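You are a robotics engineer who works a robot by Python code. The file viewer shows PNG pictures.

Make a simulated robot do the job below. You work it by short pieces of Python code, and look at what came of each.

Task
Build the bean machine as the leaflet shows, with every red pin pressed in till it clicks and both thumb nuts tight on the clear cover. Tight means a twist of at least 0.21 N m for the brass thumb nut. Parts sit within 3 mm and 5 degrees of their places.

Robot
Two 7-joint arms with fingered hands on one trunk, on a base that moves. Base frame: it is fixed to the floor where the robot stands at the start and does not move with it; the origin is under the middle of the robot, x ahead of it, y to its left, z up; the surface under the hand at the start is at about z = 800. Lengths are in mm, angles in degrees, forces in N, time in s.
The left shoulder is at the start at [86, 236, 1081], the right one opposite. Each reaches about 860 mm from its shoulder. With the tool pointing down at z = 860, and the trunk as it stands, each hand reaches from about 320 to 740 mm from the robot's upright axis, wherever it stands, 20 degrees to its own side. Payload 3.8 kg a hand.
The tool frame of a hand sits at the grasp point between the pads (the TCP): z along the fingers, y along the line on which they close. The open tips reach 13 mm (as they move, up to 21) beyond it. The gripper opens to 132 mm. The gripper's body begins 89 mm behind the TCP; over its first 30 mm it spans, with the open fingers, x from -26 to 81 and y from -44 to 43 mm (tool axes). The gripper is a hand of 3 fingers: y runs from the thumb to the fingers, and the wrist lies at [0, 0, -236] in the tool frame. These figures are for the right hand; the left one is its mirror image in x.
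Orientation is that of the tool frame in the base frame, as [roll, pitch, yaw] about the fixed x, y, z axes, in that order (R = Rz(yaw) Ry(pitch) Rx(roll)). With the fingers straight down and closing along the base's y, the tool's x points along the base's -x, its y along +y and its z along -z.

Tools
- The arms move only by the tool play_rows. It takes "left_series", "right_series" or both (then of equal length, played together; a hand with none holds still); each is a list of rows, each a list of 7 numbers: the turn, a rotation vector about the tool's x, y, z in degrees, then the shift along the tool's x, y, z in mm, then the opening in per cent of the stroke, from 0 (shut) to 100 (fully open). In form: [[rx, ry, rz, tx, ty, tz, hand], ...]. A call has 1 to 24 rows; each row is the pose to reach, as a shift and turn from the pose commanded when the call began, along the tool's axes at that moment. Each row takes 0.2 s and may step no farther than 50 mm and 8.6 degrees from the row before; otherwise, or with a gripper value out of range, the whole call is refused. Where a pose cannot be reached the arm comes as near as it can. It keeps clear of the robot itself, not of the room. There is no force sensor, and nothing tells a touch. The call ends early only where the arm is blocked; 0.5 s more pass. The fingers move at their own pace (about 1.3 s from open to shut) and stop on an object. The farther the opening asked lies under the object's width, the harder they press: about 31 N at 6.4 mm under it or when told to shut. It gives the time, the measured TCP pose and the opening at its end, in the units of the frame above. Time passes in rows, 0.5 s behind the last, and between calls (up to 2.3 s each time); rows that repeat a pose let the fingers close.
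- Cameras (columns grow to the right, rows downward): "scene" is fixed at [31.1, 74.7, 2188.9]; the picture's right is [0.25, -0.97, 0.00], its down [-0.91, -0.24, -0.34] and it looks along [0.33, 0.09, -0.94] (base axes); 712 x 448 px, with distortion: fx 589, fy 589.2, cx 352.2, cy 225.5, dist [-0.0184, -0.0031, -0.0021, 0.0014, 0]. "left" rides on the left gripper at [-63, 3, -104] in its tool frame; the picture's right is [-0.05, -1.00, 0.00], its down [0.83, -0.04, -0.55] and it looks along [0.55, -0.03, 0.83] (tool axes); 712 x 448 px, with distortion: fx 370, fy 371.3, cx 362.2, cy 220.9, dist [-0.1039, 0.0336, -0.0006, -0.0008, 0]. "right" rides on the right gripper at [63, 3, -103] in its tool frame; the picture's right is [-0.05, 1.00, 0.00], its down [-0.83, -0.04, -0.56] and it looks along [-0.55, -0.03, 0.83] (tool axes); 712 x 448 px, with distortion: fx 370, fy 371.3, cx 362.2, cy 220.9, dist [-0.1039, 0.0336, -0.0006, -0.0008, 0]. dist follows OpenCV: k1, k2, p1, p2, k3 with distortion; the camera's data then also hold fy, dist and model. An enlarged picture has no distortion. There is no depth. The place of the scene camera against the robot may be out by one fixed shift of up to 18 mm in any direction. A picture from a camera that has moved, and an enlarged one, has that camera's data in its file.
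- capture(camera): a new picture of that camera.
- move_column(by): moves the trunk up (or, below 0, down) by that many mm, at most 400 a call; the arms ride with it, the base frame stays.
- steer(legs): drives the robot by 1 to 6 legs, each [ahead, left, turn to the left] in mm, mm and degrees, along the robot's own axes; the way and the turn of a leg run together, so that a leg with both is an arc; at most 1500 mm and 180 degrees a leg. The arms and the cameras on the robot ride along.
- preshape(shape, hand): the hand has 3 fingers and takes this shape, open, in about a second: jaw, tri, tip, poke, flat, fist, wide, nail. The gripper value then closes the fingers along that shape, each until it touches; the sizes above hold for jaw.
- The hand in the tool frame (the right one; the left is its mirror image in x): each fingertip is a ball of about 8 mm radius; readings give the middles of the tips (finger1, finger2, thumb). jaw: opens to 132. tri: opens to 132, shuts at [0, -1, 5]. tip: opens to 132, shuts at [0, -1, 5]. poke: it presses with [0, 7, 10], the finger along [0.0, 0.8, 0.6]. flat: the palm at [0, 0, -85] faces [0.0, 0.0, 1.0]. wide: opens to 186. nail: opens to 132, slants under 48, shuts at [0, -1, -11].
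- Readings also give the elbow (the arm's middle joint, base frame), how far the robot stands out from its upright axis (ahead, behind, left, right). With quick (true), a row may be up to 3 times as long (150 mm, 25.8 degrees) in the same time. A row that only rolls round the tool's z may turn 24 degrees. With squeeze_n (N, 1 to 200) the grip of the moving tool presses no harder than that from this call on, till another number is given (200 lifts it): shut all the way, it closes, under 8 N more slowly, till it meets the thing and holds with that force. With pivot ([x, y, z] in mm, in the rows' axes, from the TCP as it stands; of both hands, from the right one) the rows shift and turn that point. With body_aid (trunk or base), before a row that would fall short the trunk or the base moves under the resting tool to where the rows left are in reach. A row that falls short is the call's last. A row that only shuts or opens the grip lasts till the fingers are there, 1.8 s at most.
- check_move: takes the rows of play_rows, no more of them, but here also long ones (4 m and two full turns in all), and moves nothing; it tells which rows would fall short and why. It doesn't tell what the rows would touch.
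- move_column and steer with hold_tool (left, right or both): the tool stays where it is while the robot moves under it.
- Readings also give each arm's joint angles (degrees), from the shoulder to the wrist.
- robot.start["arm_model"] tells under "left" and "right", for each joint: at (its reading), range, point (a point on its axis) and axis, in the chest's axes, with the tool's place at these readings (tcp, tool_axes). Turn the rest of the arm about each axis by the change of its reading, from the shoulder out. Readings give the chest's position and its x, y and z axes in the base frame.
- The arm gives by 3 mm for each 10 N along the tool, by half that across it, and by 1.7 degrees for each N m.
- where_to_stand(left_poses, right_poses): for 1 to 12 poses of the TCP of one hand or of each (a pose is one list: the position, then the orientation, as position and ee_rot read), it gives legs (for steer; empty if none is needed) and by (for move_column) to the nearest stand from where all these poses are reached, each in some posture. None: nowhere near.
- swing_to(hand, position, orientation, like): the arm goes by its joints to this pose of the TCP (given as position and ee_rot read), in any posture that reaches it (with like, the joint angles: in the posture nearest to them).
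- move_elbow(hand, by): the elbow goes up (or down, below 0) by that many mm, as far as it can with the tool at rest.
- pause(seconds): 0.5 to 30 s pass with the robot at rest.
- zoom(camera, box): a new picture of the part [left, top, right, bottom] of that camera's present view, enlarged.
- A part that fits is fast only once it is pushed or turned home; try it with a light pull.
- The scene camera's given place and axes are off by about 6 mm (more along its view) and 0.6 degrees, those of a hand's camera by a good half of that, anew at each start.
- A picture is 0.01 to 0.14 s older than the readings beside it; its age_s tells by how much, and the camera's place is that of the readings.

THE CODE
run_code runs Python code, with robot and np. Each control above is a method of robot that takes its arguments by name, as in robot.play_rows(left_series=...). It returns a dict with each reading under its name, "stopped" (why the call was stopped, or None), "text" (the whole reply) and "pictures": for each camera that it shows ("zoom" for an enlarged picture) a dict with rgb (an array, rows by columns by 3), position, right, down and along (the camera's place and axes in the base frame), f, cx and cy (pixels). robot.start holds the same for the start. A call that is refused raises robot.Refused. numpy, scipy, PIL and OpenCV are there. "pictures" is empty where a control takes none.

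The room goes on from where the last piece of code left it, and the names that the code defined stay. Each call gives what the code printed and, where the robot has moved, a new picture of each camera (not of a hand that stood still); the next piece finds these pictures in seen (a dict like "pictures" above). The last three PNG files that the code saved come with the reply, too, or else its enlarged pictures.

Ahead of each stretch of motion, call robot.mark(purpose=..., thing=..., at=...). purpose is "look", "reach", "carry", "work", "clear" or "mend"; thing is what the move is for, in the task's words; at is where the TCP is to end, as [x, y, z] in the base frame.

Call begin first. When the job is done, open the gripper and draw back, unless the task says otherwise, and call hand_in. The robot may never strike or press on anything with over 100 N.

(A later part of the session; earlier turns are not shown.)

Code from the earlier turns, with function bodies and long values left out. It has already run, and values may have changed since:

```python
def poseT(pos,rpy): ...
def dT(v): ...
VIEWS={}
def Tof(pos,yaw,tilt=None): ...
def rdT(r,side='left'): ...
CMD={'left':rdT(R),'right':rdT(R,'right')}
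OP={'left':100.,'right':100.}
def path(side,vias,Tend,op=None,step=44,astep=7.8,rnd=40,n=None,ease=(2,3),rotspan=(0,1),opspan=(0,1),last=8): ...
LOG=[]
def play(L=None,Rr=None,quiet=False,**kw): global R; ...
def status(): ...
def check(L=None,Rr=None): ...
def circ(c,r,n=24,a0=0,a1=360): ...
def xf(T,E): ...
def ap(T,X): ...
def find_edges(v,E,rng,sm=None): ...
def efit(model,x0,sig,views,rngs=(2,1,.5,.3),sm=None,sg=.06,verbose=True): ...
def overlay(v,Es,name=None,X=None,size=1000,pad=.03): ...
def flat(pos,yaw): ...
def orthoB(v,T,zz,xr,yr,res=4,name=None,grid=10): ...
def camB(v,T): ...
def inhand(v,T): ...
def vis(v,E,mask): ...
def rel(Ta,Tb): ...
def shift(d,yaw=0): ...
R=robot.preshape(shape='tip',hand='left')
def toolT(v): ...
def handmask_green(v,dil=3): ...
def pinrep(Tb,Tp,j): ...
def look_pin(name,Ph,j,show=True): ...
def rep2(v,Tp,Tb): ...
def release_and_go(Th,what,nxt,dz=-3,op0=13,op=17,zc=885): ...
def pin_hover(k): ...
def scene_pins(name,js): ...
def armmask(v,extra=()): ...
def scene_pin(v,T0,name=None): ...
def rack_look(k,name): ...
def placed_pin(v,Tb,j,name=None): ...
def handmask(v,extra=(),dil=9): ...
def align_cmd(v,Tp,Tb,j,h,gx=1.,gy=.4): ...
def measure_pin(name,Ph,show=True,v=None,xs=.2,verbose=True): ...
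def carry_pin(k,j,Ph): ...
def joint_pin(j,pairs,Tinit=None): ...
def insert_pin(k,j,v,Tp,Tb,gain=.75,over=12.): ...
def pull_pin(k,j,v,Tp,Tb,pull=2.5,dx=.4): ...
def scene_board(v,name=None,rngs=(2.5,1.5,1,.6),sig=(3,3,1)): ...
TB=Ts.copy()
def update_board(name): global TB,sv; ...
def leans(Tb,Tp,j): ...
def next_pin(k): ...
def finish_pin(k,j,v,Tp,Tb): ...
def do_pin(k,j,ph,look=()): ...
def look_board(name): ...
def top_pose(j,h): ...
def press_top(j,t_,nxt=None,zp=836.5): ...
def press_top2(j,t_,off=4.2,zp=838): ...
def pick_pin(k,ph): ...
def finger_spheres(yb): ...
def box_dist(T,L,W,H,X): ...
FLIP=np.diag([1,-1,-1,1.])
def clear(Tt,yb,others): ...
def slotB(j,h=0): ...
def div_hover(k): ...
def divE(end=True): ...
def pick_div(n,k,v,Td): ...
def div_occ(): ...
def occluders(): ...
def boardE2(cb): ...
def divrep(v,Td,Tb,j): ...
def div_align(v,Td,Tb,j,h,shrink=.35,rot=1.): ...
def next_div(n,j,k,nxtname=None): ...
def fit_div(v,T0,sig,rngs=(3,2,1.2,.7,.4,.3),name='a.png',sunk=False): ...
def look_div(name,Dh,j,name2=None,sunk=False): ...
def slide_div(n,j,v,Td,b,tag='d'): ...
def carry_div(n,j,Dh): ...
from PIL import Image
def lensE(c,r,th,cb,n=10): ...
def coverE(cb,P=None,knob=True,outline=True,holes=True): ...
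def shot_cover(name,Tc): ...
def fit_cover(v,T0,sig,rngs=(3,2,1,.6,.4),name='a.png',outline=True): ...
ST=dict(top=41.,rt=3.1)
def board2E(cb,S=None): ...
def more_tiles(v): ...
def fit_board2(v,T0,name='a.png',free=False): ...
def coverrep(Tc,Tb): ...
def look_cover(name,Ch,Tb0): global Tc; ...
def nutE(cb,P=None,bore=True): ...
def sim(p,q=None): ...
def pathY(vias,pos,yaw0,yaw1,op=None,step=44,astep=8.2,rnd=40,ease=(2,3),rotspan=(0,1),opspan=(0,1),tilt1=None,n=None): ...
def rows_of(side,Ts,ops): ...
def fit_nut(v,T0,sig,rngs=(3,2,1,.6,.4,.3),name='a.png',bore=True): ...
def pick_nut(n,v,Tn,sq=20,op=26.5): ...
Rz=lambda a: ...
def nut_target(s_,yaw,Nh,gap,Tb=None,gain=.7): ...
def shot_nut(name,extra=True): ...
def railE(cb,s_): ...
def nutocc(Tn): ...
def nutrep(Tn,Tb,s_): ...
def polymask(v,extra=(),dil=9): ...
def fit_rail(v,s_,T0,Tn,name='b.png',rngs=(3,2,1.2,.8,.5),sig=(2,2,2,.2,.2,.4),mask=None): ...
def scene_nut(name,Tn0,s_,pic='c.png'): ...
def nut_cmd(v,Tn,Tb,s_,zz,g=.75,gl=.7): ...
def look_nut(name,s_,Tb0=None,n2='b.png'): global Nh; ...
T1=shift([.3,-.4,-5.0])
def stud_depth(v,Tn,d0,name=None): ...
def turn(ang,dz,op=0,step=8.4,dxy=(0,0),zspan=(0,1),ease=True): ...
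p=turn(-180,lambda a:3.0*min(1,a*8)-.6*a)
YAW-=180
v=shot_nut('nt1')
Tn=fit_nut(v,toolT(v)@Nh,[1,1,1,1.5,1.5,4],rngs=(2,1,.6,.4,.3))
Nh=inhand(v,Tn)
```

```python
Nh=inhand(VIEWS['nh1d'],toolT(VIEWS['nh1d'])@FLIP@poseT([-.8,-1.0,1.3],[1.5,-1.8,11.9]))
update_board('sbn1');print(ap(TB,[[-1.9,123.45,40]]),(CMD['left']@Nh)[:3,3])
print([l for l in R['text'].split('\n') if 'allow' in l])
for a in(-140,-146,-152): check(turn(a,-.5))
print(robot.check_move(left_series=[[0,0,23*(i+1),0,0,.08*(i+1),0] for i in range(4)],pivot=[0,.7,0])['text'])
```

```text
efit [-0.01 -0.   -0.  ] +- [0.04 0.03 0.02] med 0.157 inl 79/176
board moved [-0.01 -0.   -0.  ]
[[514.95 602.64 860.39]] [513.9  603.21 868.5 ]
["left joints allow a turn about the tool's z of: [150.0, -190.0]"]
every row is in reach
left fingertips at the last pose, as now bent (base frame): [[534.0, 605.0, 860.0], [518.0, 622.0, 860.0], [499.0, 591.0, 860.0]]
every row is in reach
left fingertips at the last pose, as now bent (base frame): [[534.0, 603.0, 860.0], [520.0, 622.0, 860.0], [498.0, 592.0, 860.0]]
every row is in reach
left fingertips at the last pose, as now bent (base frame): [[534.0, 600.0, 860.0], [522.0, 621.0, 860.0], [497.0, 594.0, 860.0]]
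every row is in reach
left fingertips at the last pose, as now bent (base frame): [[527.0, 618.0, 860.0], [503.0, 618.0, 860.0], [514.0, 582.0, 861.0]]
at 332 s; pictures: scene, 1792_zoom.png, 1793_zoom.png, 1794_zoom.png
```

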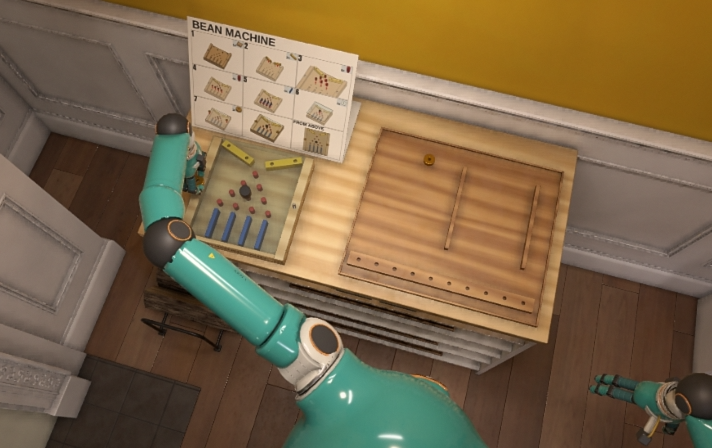

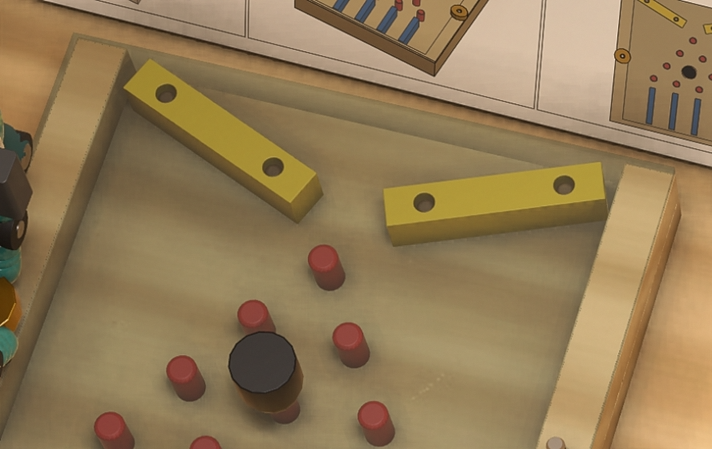

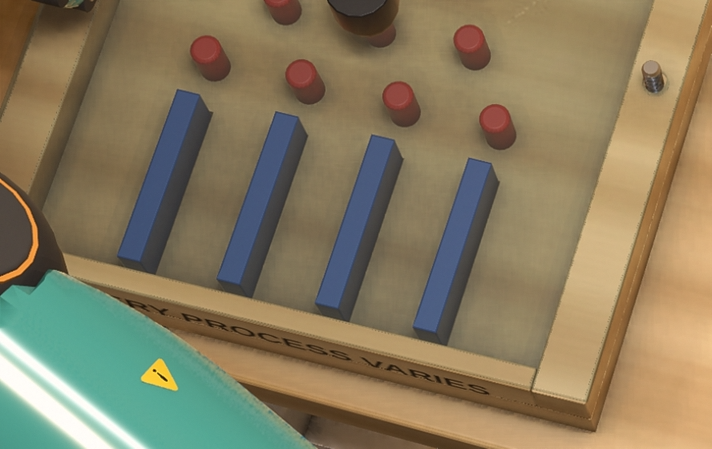

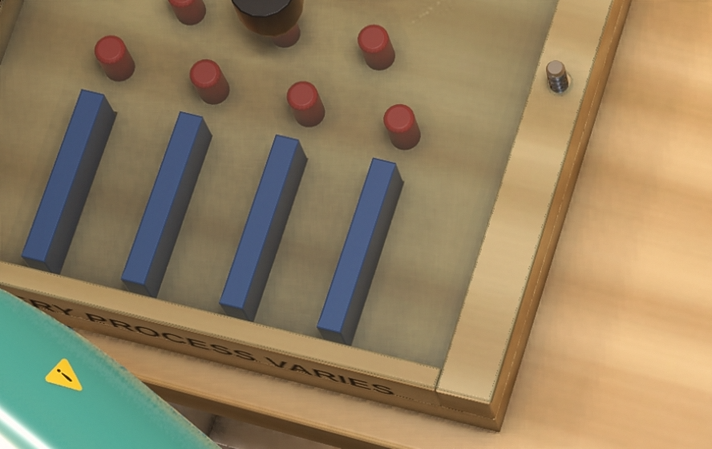

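```python
p=turn(-144,-.3);robot.mark(purpose='work',thing='screw down brass thumb nut 1',at=p[0][-1][:3,3].tolist())
play(p);YAW-=144;TURN=324
v=shot_nut('nt2');Tn=fit_nut(v,toolT(v)@Nh,[1,1,1,1.5,1.5,4],rngs=(1.2,.8,.5,.3));dpt=stud_depth(v,Tn,6,'c.png');print('nut in board',rel(TB,Tn))
```

```text
t 336.3 cmd [512.67 603.28 866.85] rd-cmd [ 1.13 -2.08 -0.15] [-0.11 -0.24  0.32] w 20.1 tips [[-11.1, 17.8, 5.4], [12.1, 15.8, 5.1], [0.4, -17.6, 4.2]] q [88, 124, -98, 73, -56, 67, -163]
efit [-0.09  0.42  0.29  0.11 -0.14  0.02] +- [0.08 0.05 0.16 0.44 0.47 0.6 ] med 0.013 inl 39/42
nut in hand [-0.98 -0.62  1.59  1.61 -1.94 11.91]
stud top under nut top 5.98 [-0.   -0.03]
nut in board [ -0.48 124.09  46.85  -0.07  -0.26 137.59]
at 336 s; pictures: scene, left, a.png, c.png
```

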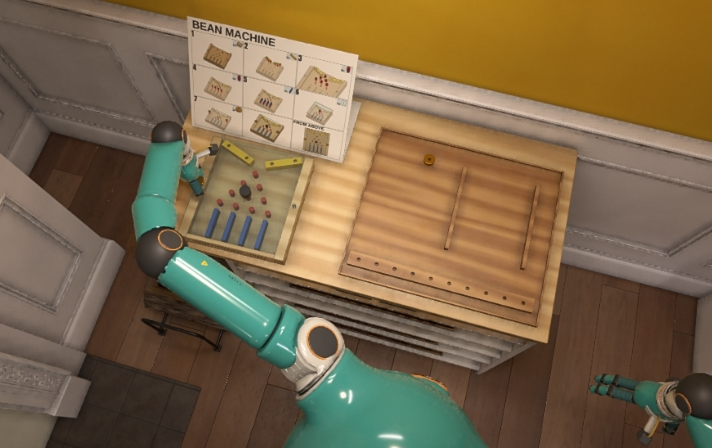

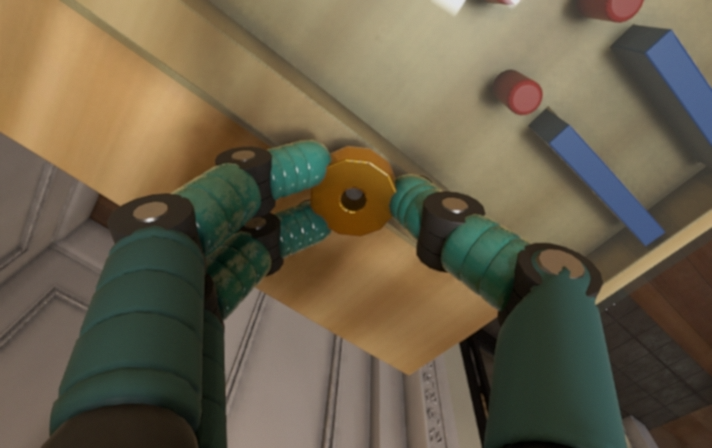

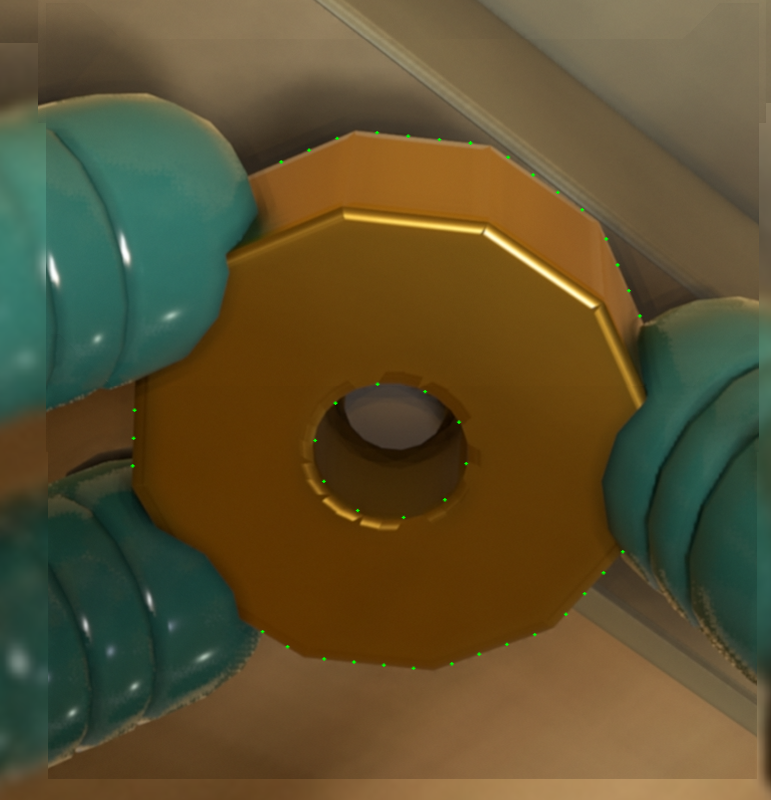

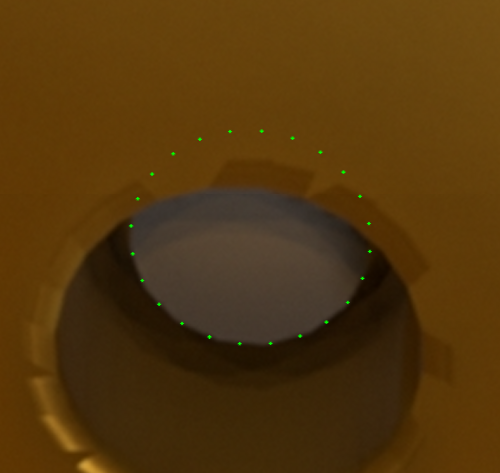

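```python
PV=np.array([-.4,.7,0.])
def profile(ang,step=23.8):
    n=1
    while True:
        k=np.arange(n);w=np.minimum(1,np.minimum((k+1)/2.2,(n-k)/2.2));u=np.cumsum(w)/w.sum()
        if np.diff(np.r_[0,u]).max()*abs(ang)<=step: return u
        n+=1
def prow(rows,**kw):
    """rows about the pivot PV"""
    global R
    R=robot.play_rows(left_series=[[float(a) for a in r] for r in rows],pivot=PV.tolist(),**kw);r=rows[-1]
    CMD['left']=CMD['left']@dT([*PV,0,0,0])@dT([*r[3:6],*r[:3]])@dT([*-PV,0,0,0]);OP['left']=r[6]
    LOG.append((R['t'],CMD['left'].copy(),rdT(R),R['left_grip_width'],R['left_fingertips'],R['left_joint angles'],R['left_shape']))
    if R['stopped']: print('STOPPED',R['stopped'],R['text']);raise RuntimeError('stopped')
    status()
def axis_pose(ax,zc,yaw):
    T=Tof([ax[0],ax[1],zc],yaw);return T@dT([*-PV,0,0,0])
AX=np.array([513.9,603.2]);ZD=3.3
T1=axis_pose(AX,TB[2,3]+ST['top']+dpt-.4+ZD,YAW+6.9)
robot.mark(purpose='work',thing='regrip brass thumb nut 1',at=T1[:3,3].tolist())
play(([CMD['left'].copy(),T1],[27,27]),quiet=True);YAW+=6.9
prow([[0,0,-320*a,0,0,0,27] for a in profile(320)]);YAW+=320
Tn0=flat(ap(TB,[[-1.9,123.45,ST['top']+dpt]])[0],YAW+15)
v=shot_nut('nr1',False);Tn=fit_nut(v,Tn0,[2,2,2,.3,.3,4],rngs=(3,2,1.2,.8,.5,.3));dpt=stud_depth(v,Tn,dpt)
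```

```text
t 341.4 cmd [513.18 603.56 869.73] rd-cmd [ 0.92 -0.86 -1.73] [-0.1 -0.  -0.1] w 35.8 tips [[-11.4, 26.4, 5.5], [11.7, 26.7, 4.7], [0.4, -27.3, 4.3]] q [61, 123, -80, 70, -45, 66, 160]
efit [-1.28  0.18  1.08  0.05 -0.06  0.3 ] +- [0.07 0.03 0.11 0.23 0.25 0.46] med 0.010 inl 57/58
nut in hand [-0.63 -0.62  1.08  0.   -0.02 15.2 ]
stud top under nut top 5.98 [-0.   -0.01]
at 341 s; pictures: scene, left, a.png
```

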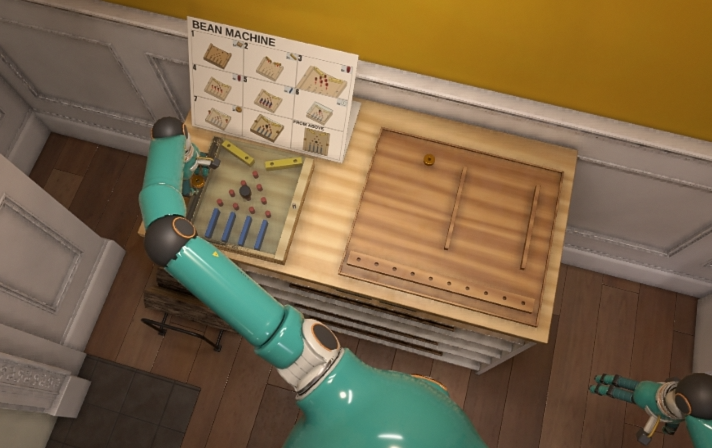

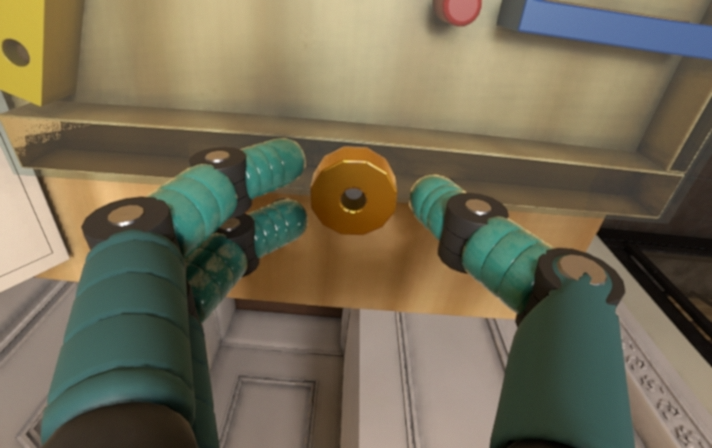

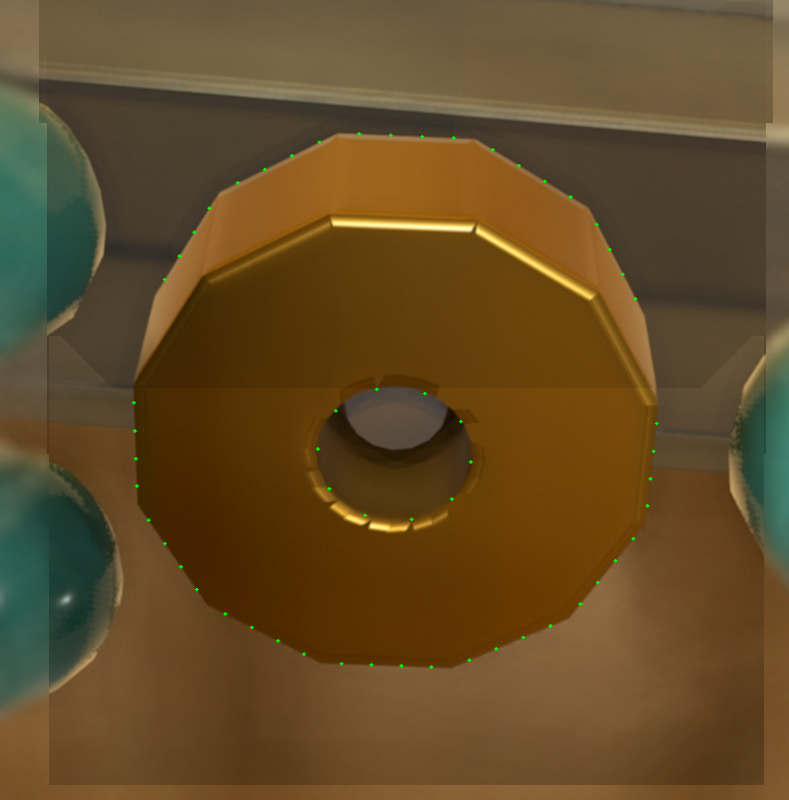

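```python
a=robot.zoom(camera='scene',box=[170,130,330,270])['pictures']['zoom']['rgb'];Image.fromarray(a).save('a.png')
a=robot.zoom(camera='left',box=[0,60,238,210])['pictures']['zoom']['rgb'];Image.fromarray(a).save('b.png')
a=robot.zoom(camera='left',box=[474,100,712,250])['pictures']['zoom']['rgb'];Image.fromarray(a).save('c.png')
update_board('sbn2')
```

```text
efit [-0.11  0.69  0.23] +- [0.05 0.04 0.02] med 0.186 inl 64/179
board moved [-0.11  0.69  0.23]
at 341 s; pictures: a.png, b.png, c.png
```

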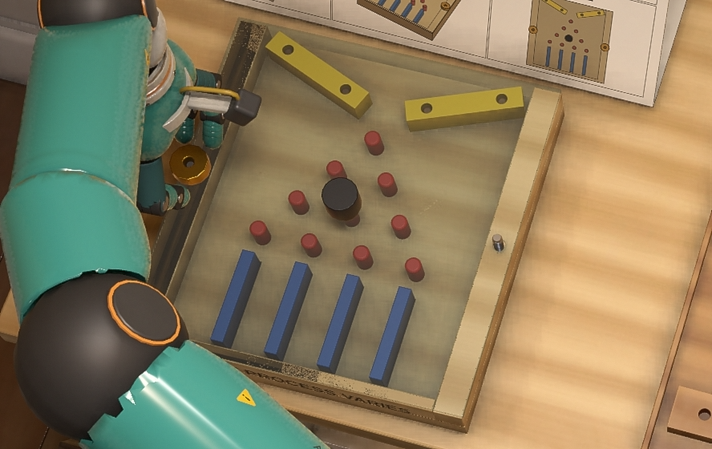

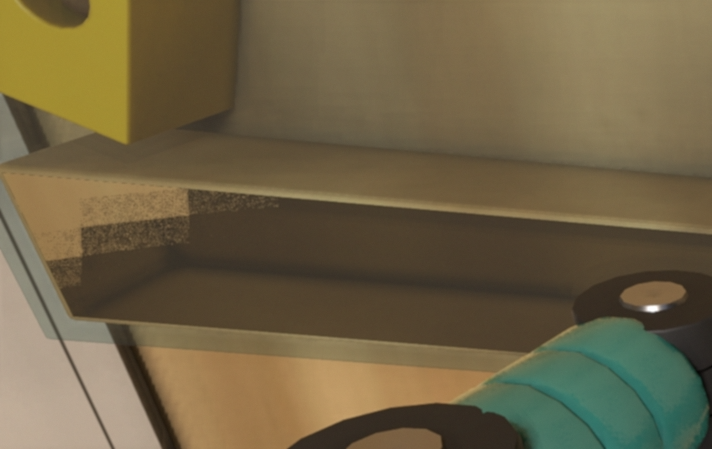

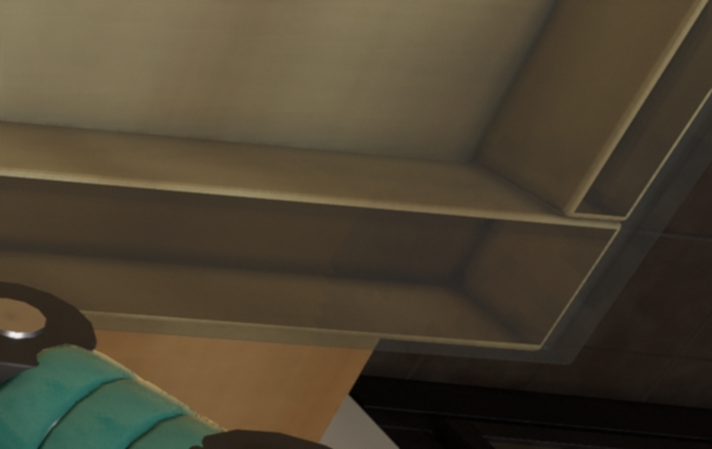

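```python
def stroke(n,ang,sq=20,step=23.8,pre=.3):
    global YAW,TURN
    dz=1.25*ang/360+pre;u=profile(ang,step);robot.mark(purpose='work',thing='screw down brass thumb nut %d'%n,at=shift([0,0,-dz])[:3,3].tolist())
    first=[[0,0,0,0,0,0,0]] if OP['left']>0 else []
    try: prow(first+[[0,0,ang*a,0,0,dz*a,0] for a in u],squeeze_n=sq)
    except robot.Refused as e:
        print('refused',e);prow(first+[[0,0,ang*u[0]*.7,0,0,dz,0]]+[[0,0,ang*(a-u[0]*.3*(1-a)),0,0,dz,0] for a in u[1:]],squeeze_n=sq)
    YAW-=ang;TURN+=ang
def see_nut(name,T0=None,sig=(1,1,1,.5,.5,4),rngs=(1.2,.8,.5,.3)):
    global Nh,dpt
    v=shot_nut(name,False);Tn=fit_nut(v,toolT(v)@Nh if T0 is None else T0,sig,rngs=rngs);Nh=inhand(v,Tn);dpt=stud_depth(v,Tn,dpt,'c.png');return v,Tn
Nh=inhand(v,Tn);stroke(1,326);dpt-=1.13;v,Tn=see_nut('nt3')
```

```text
t 346.0 cmd [513.1  603.1  868.29] rd-cmd [ 0.2  -0.9  -2.79] [-0.12  0.16  0.2 ] w 20.5 tips [[-11.9, 18.2, 6.0], [11.6, 16.1, 4.3], [-0.5, -18.1, 4.1]] q [89, 122, -98, 70, -56, 71, -162]
efit [-0.76  0.15  0.67 -0.1  -0.14  8.62] +- [0.09 0.05 0.17 0.37 0.37 0.65] med 0.022 inl 36/41
nut in hand [-1.4  -0.68  1.75 -0.11 -0.15 23.82]
stud top under nut top 4.90 [-0.   -0.01]
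at 346 s; pictures: scene, left, a.png, c.png
```

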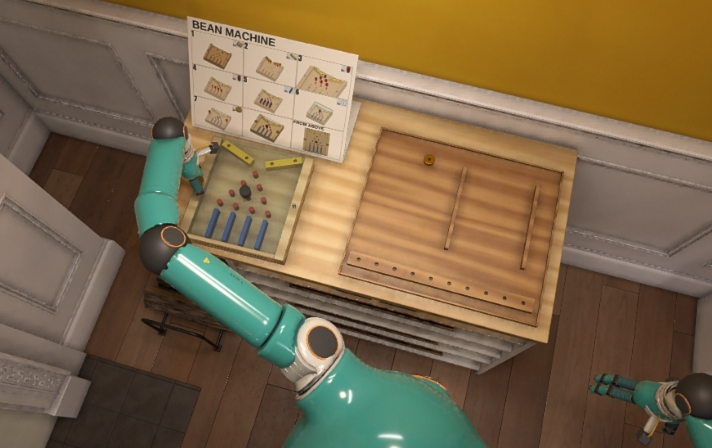

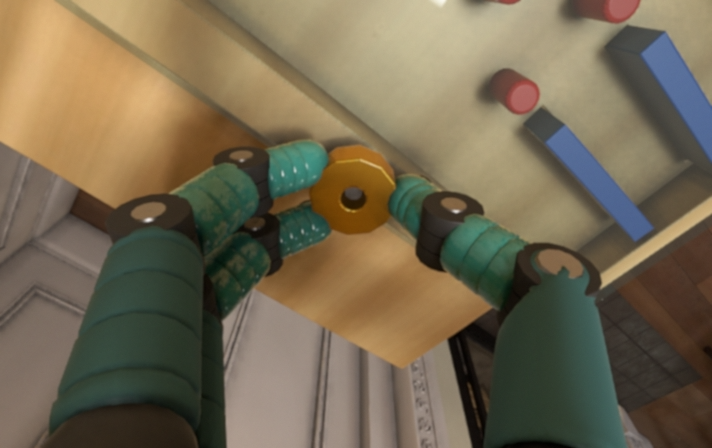

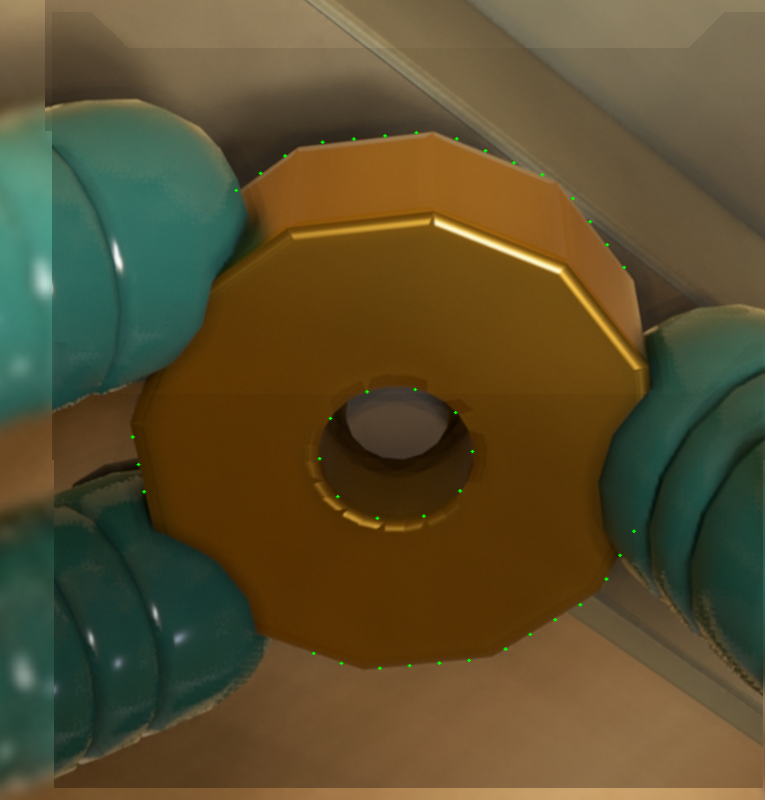

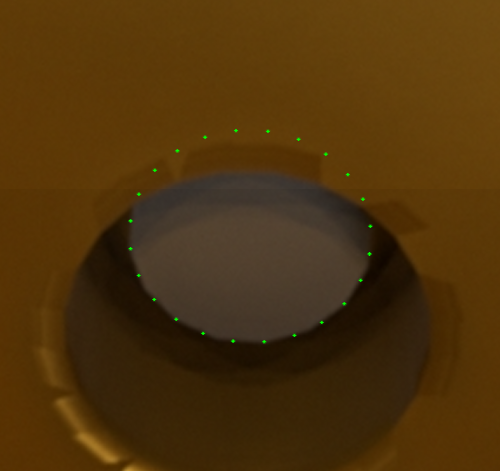

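```python
def windback(n,ang,dz=0,dxy=(0,0)):
    global YAW,Nh
    Tn=CMD['left']@Nh;robot.mark(purpose='work',thing='regrip brass thumb nut %d'%n,at=shift([0,0,dz])[:3,3].tolist())
    prow([[0,0,0,0,0,0,27]]+[[0,0,-ang*a,dxy[0]*a,dxy[1]*a,-dz*a,27] for a in profile(ang)]);YAW+=ang
    e=rel(FLIP,Nh);Nh=FLIP@poseT([-.6,-.6,e[2]-dz],[0,0,(e[5]-ang)%30])
windback(1,330,.7);v,Tn=see_nut('nr2',sig=(2,2,2,.3,.3,4),rngs=(3,2,1.2,.8,.5,.3))
```

```text
t 351.4 cmd [513.16 603.51 868.99] rd-cmd [ 0.94 -0.21 -0.99] [ 0.01 -0.1   0.  ] w 35.5 tips [[-11.8, 25.7, 5.1], [11.7, 25.3, 5.0], [0.0, -26.6, 4.0]] q [61, 122, -80, 70, -45, 66, 164]
efit [-0.36 -0.2  -1.11 -0.04 -0.07  1.02] +- [0.07 0.05 0.12 0.26 0.26 0.51] med 0.007 inl 49/50
nut in hand [-0.85 -0.93 -0.06 -0.04 -0.07 24.84]
stud top under nut top 4.87 [0. 0.]
at 351 s; pictures: scene, left, a.png, c.png
```

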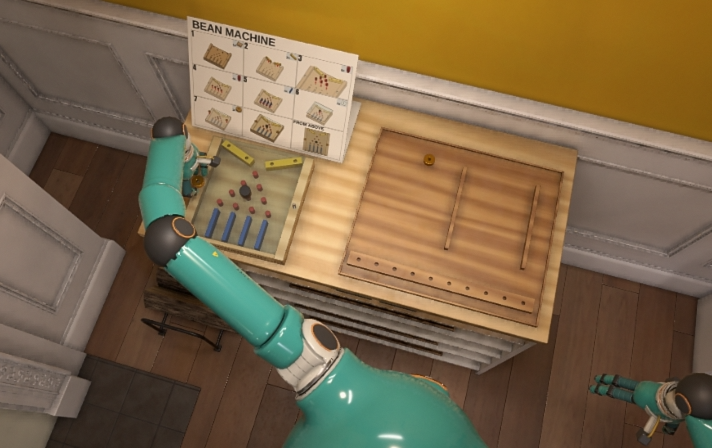

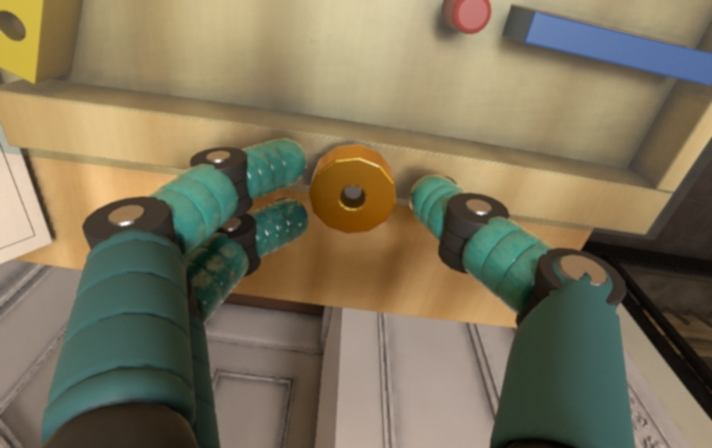

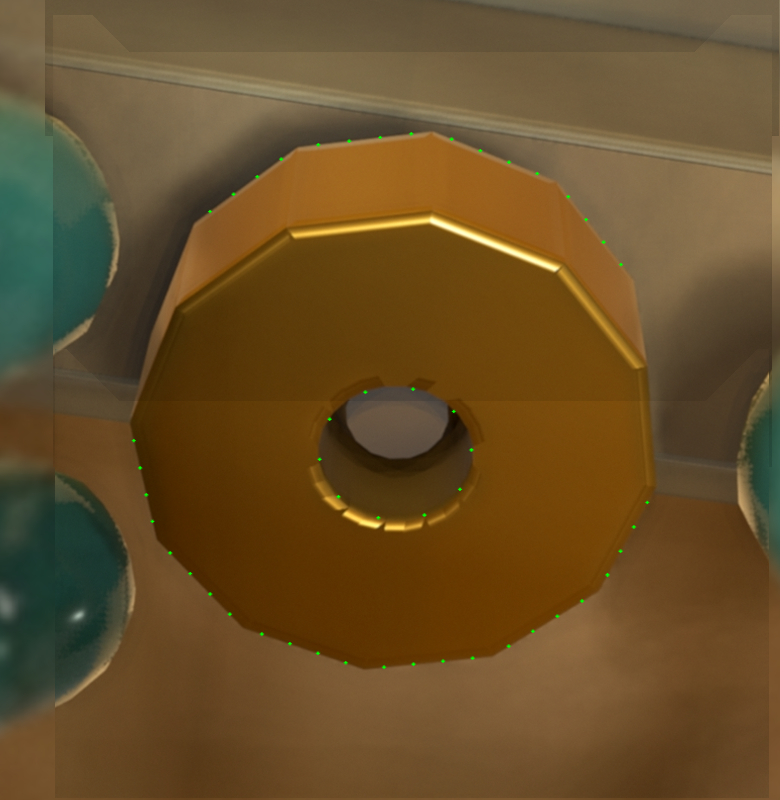

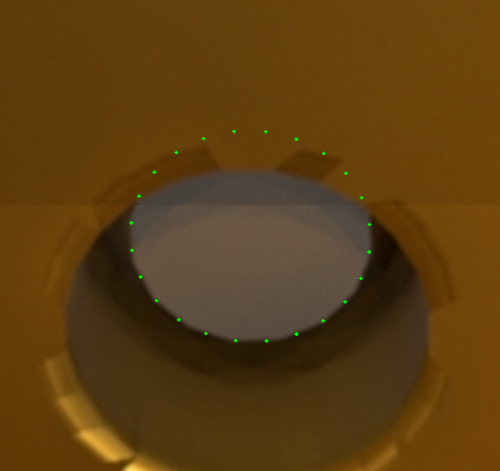

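```python
stroke(1,330,pre=.5);dpt-=1.14;v,Tn=see_nut('nt4')
```

```text
t 356.2 cmd [513.1  603.1  867.35] rd-cmd [ 1.7   0.3  -2.05] [-0.22 -0.04 -0.1 ] w 21.4 tips [[-11.5, 19.6, 5.4], [11.9, 16.0, 4.9], [-0.5, -19.4, 3.1]] q [91, 122, -100, 70, -57, 71, -162]
efit [-0.06  0.72  0.95 -0.12 -0.25  2.18] +- [0.08 0.06 0.16 0.37 0.38 0.65] med 0.011 inl 36/39
nut in hand [-1.2  -0.3   0.89 -0.17 -0.32 27.02]
stud top under nut top 3.71 [0.   0.01]
at 356 s; pictures: scene, left, a.png, c.png
```

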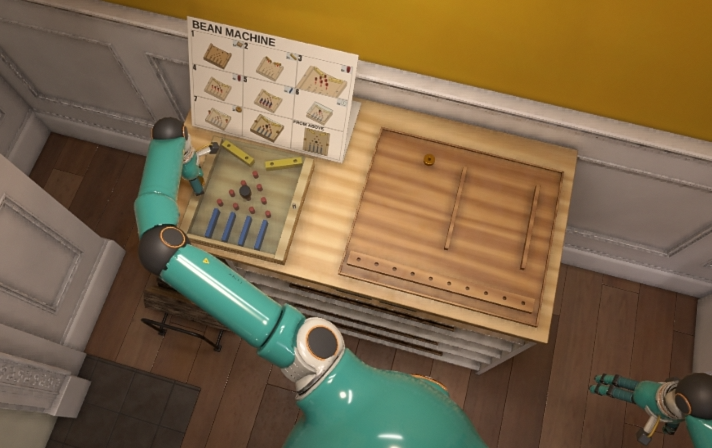

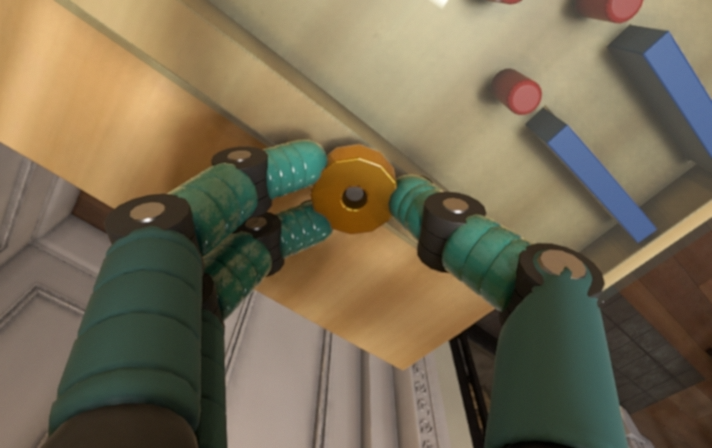

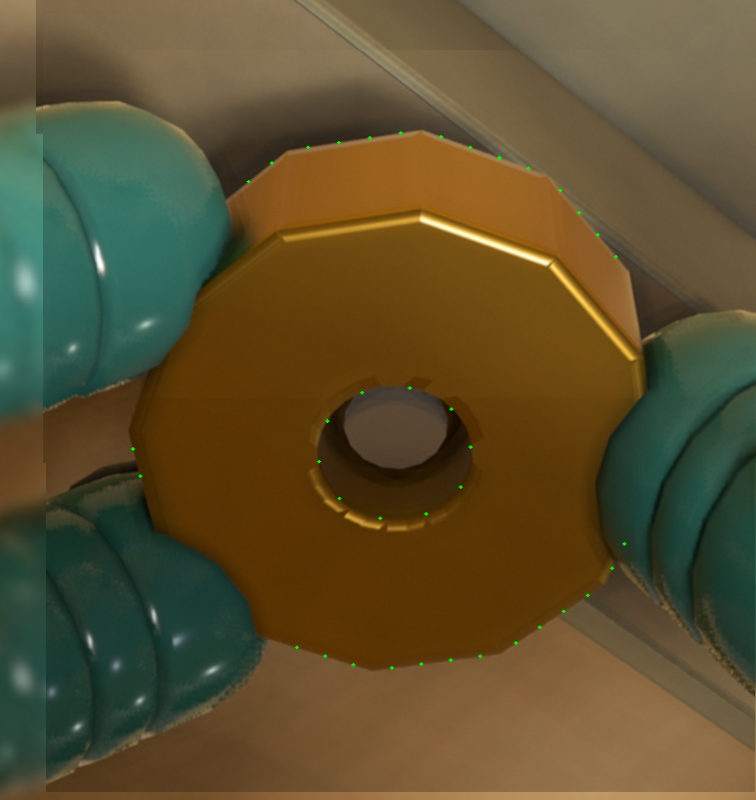

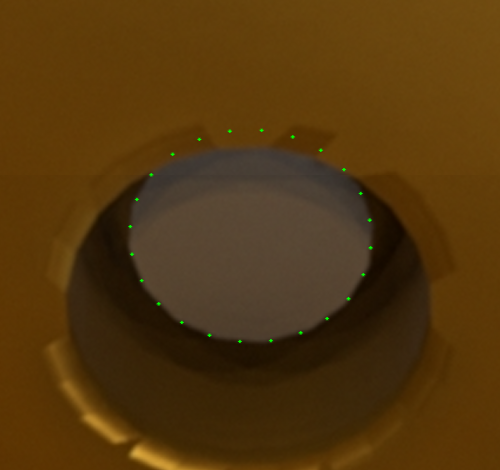

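```python
windback(1,312,.3);v,Tn=see_nut('nr3',sig=(2,2,2,.3,.3,4),rngs=(3,2,1.2,.8,.5,.3))
e=rel(FLIP,Nh)
if np.hypot(e[0]+.6,e[1]+.6)<1.3 and -.8<e[2]<1.8:
    stroke(1,315,pre=.3);dpt-=1.09;v,Tn=see_nut('nt5')
```

```text
t 360.6 cmd [513.29 603.73 867.65] rd-cmd [ 0.91  0.47 -1.95] [-0.2   0.04  0.3 ] w 36.4 tips [[-11.8, 26.2, 4.7], [13.0, 26.3, 5.4], [0.5, -27.4, 4.2]] q [61, 122, -81, 70, -45, 66, 146]
efit [-0.43 -0.98 -0.27 -0.01 -0.1  -0.03] +- [0.07 0.03 0.11 0.24 0.25 0.46] med 0.008 inl 57/58
nut in hand [-0.77 -1.66  0.32 -0.01 -0.1  14.99]
stud top under nut top 3.75 [-0.  0.]
t 365.1 cmd [513.1  603.14 866.25] rd-cmd [ 0.7  -1.24 -2.35] [-0.47  0.17 -0.1 ] w 20.9 tips [[-12.3, 18.5, 4.7], [12.3, 17.6, 5.1], [-0.2, -17.4, 3.1]] q [91, 122, -100, 70, -57, 71, -165]
efit [ 0.71  0.93  1.01 -0.07  0.12  3.57] +- [0.09 0.05 0.17 0.37 0.36 0.68] med 0.014 inl 36/39
nut in hand [-0.32 -0.57  1.33 -0.09  0.03 18.56]
stud top under nut top 2.70 [-0. -0.]
at 365 s; pictures: scene, left, a.png, c.png
```

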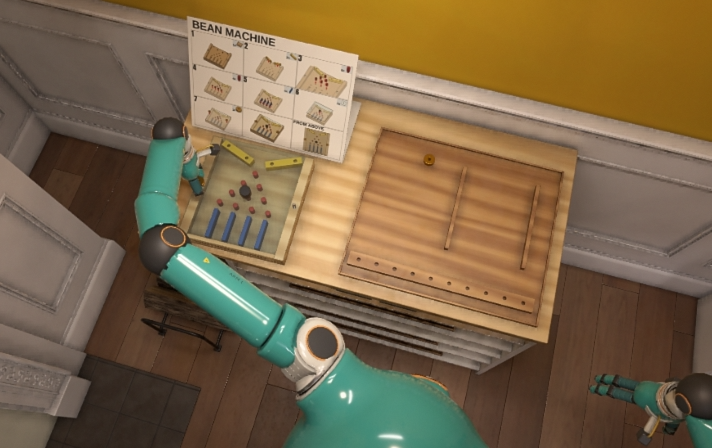

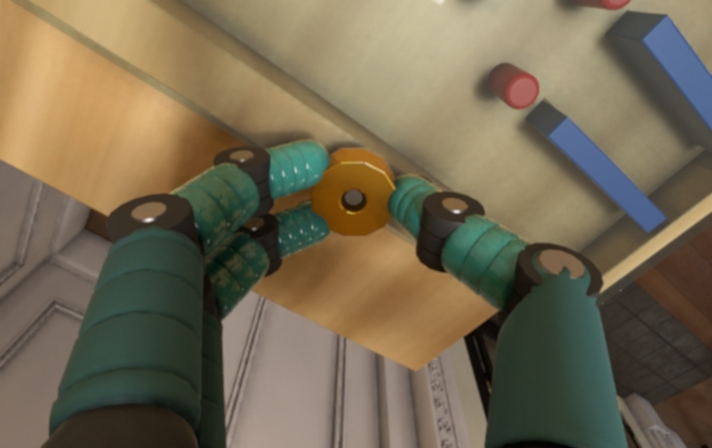

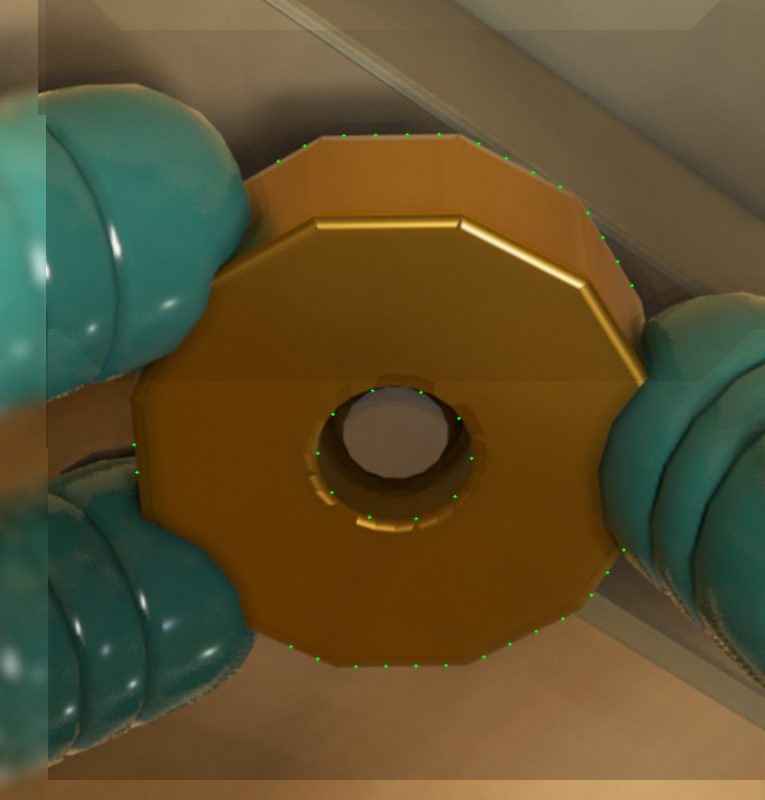

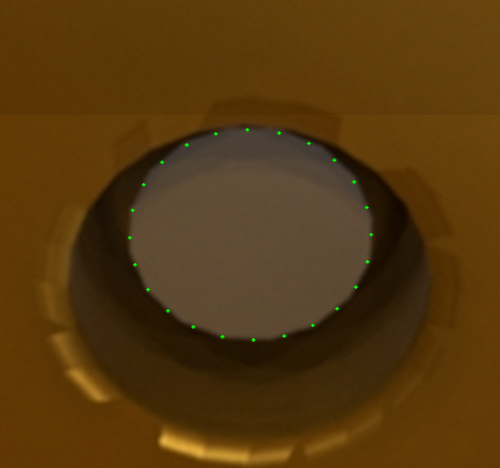

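```python
windback(1,333.5,.5);v,Tn=see_nut('nr4',sig=(2,2,2,.3,.3,4),rngs=(3,2,1.2,.8,.5,.3))
e=rel(FLIP,Nh)
if np.hypot(e[0]+.6,e[1]+.6)<1.5 and -.8<e[2]<1.8:
    stroke(1,165,sq=10,pre=.2);dpt-=.57;v,Tn=see_nut('nt6');update_board('sbn3')
```

```text
t 369.8 cmd [513.15 603.51 866.75] rd-cmd [ 0.65 -1.51 -2.35] [-0.03  0.2   0.4 ] w 36.2 tips [[-11.6, 26.8, 4.5], [11.5, 25.9, 5.2], [0.1, -25.8, 4.1]] q [60, 122, -80, 70, -45, 65, 164]
efit [-0.   -0.65 -0.41 -0.03  0.03 -0.36] +- [0.07 0.03 0.11 0.24 0.25 0.48] med 0.012 inl 54/58
nut in hand [-0.43 -1.23  0.43 -0.03  0.03 14.7 ]
stud top under nut top 2.67 [0. 0.]
t 373.3 cmd [514.7  603.1  865.98] rd-cmd [ 3.7  -1.3  -1.68] [-0.44 -0.5  -0.3 ] w 22.4 tips [[-11.6, 17.6, 5.0], [12.1, 18.1, 4.0], [-0.2, -19.8, 3.8]] q [76, 122, -91, 70, -51, 68, 1]
efit [-0.02  1.29 -0.37  0.03  0.17  3.54] +- [0.08 0.05 0.16 0.35 0.41 0.61] med 0.015 inl 36/44
nut in hand [-0.77  0.01  0.06  0.01  0.2  18.23]
stud top under nut top 2.01 [-0.   -0.01]
efit [ 0.11 -0.65 -0.25] +- [0.04 0.03 0.02] med 0.171 inl 78/175
board moved [ 0.11 -0.65 -0.25]
at 373 s; pictures: scene, left, a.png, c.png
```

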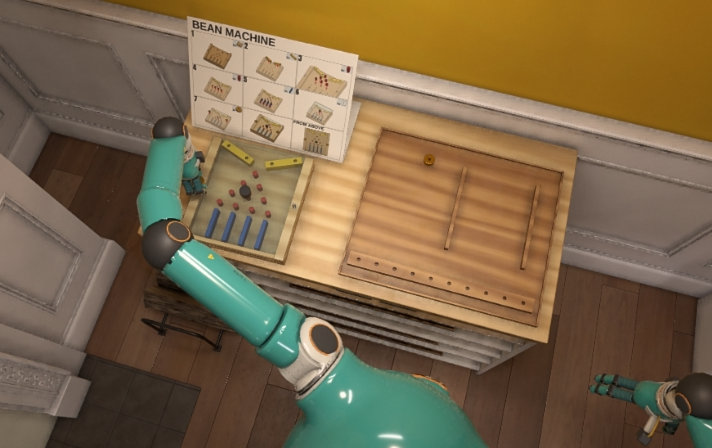

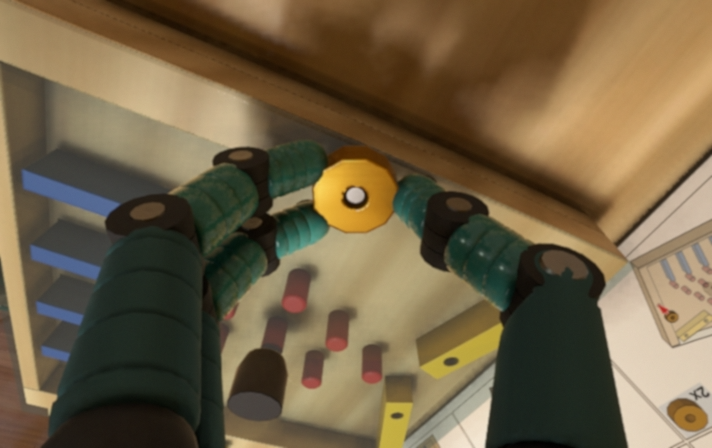

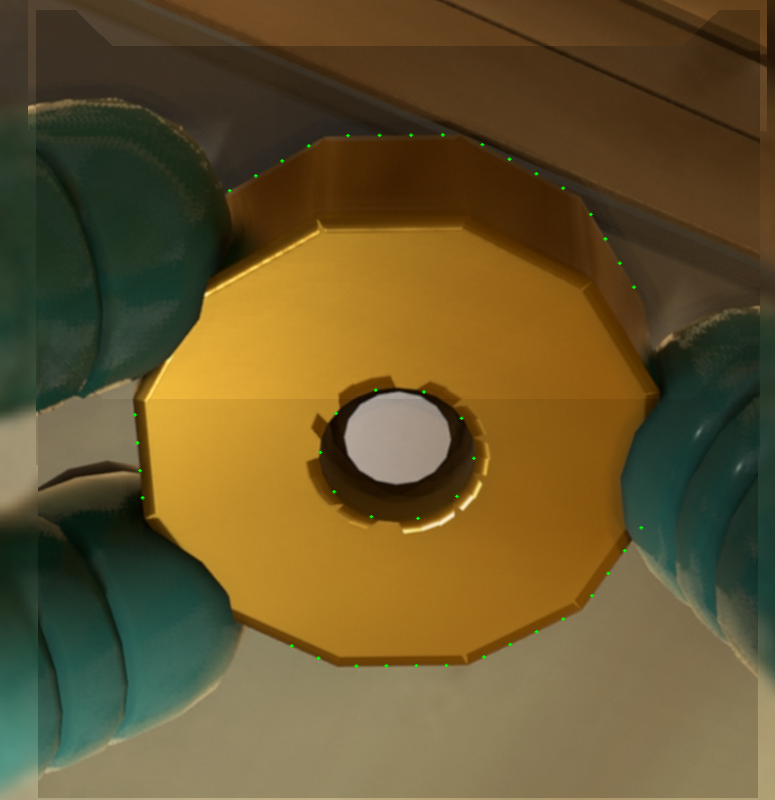

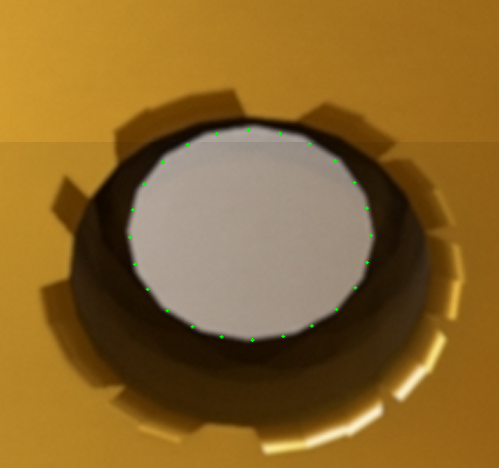

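```python
stroke(1,162,sq=10,pre=0);dpt-=.56;v,Tn=see_nut('nt7');update_board('sbn4')
```

```text
t 375.5 cmd [513.11 603.05 865.42] rd-cmd [ 0.09 -0.65 -1.92] [0.08 0.06 0.  ] w 20.9 tips [[-11.8, 19.6, 5.9], [12.2, 16.1, 4.2], [0.7, -19.1, 4.0]] q [90, 122, -100, 70, -57, 70, -159]
efit [-1.14 -0.12 -0.06  0.01 -0.06  2.21] +- [0.12 0.07 0.23 0.42 0.39 0.72] med 0.082 inl 22/42
nut in hand [-1.82 -0.45 -0.    0.03  0.14 20.44]
stud top under nut top 1.81 [0.   0.04]
efit [ 0.03  0.09 -0.  ] +- [0.04 0.04 0.02] med 0.207 inl 72/186
board moved [ 0.03  0.09 -0.  ]
at 375 s; pictures: scene, left, a.png, c.png
```

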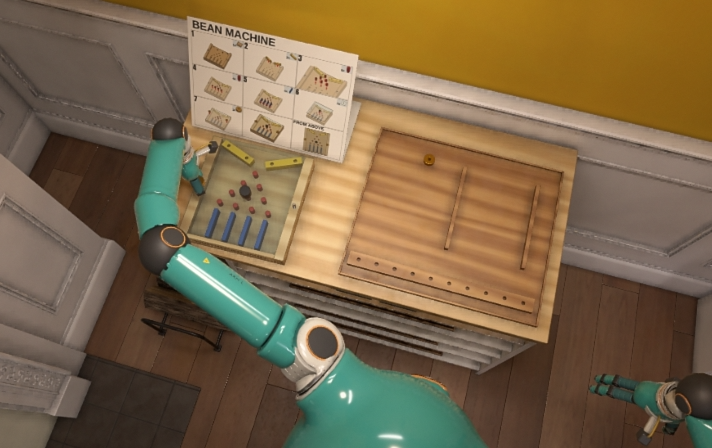

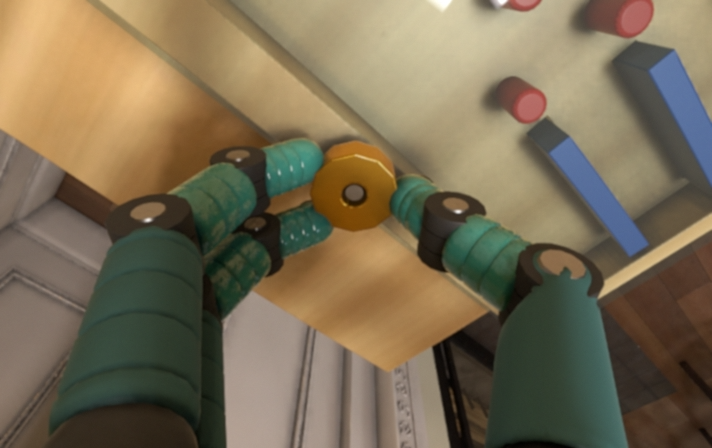

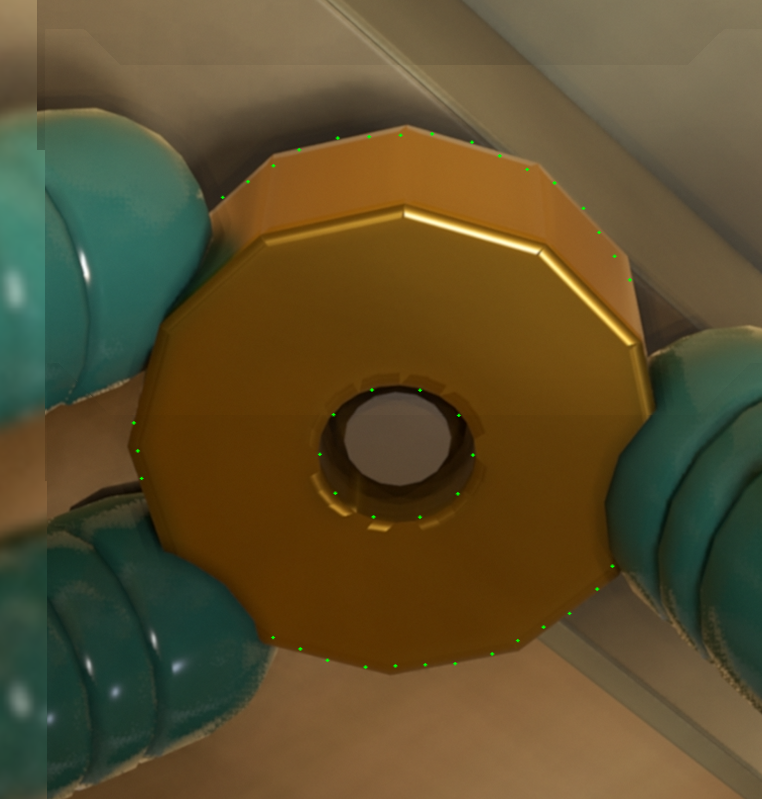

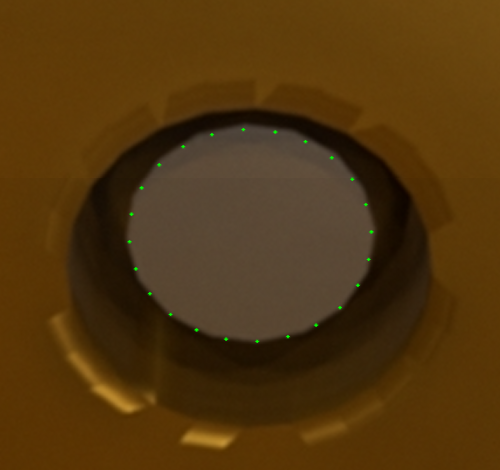

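```python
def best_nut(v,T0,name='a.png',sig=(1.5,1.5,1.5,.3,.3,4)):
    best=None
    for dy in (-10,0,10):
        T1=T0@dT([0,0,0,0,0,dy]);E=nutE(camB(v,T1));E=E[vis(v,xf(T1,E),handmask_green(v))]
        x,sd=efit(lambda x,v:xf(T1@dT(x),E),np.zeros(6),sig,[v],rngs=(2,1.2,.8,.5,.3),sg=.05,verbose=False);T=T1@dT(x)
        m=find_edges(v,xf(T,E),.3);e=((v.norm(xf(T,E)[:,:3])-m[0])*m[1]).sum(1)*m[3];s=(np.exp(-(e/.06)**2)*m[2]).mean()
        if best is None or s>best[0]: best=(s,T,E)
    s,T,E=best
    if name: overlay(v,[xf(T,E)],name,size=700,pad=.05)
    print('nut in hand',rel(FLIP,inhand(v,T)),'score %.2f'%s,'abs yaw %.1f'%(rel(np.eye(4),T)[5]%30));return T
def nut_face(v,T,r=7.5,res=24):
    im=orthoB(v,flat(T[:3,3],0),0,(-r,r),(-r,r),res,None,0).astype(float);return np.clip(im/np.median(im.reshape(-1,3).sum(1))*300,0,255).astype(np.uint8)
Tn=best_nut(v,toolT(v)@Nh@dT([0,0,0,0,0,10]));Nh=inhand(v,Tn);dpt=stud_depth(v,Tn,1.8)
ims=[]
for k in('nt5','nr4','nt6','nt7'):
    vv=VIEWS[k];T=best_nut(vv,toolT(vv)@FLIP@poseT([-.7,-.5,.5],[0,0,20]),None);stud_depth(vv,T,2.3);ims.append(nut_face(vv,T))
Image.fromarray(np.hstack(ims)).save('b.png')
```

```text
nut in hand [-2.38 -0.45  1.02  0.01  0.05 30.71] score 0.75 abs yaw 11.1
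stud top under nut top 1.89 [0.   0.03]
nut in hand [-0.32 -0.58  1.34 -0.05  0.04 18.66] score 0.78 abs yaw 22.6
stud top under nut top 2.70 [-0. -0.]
nut in hand [-0.43 -1.23  0.43 -0.04  0.03 14.53] score 0.83 abs yaw 22.3
stud top under nut top 2.67 [-0.  0.]
nut in hand [-0.78  0.01  0.04  0.01  0.09 18.46] score 0.70 abs yaw 10.6
stud top under nut top 2.00 [-0.   -0.01]
nut in hand [-2.38 -0.44  0.99 -0.04 -0.06 30.73] score 0.73 abs yaw 11.1
stud top under nut top 1.88 [0.   0.02]
at 375 s; pictures: a.png, b.png
```

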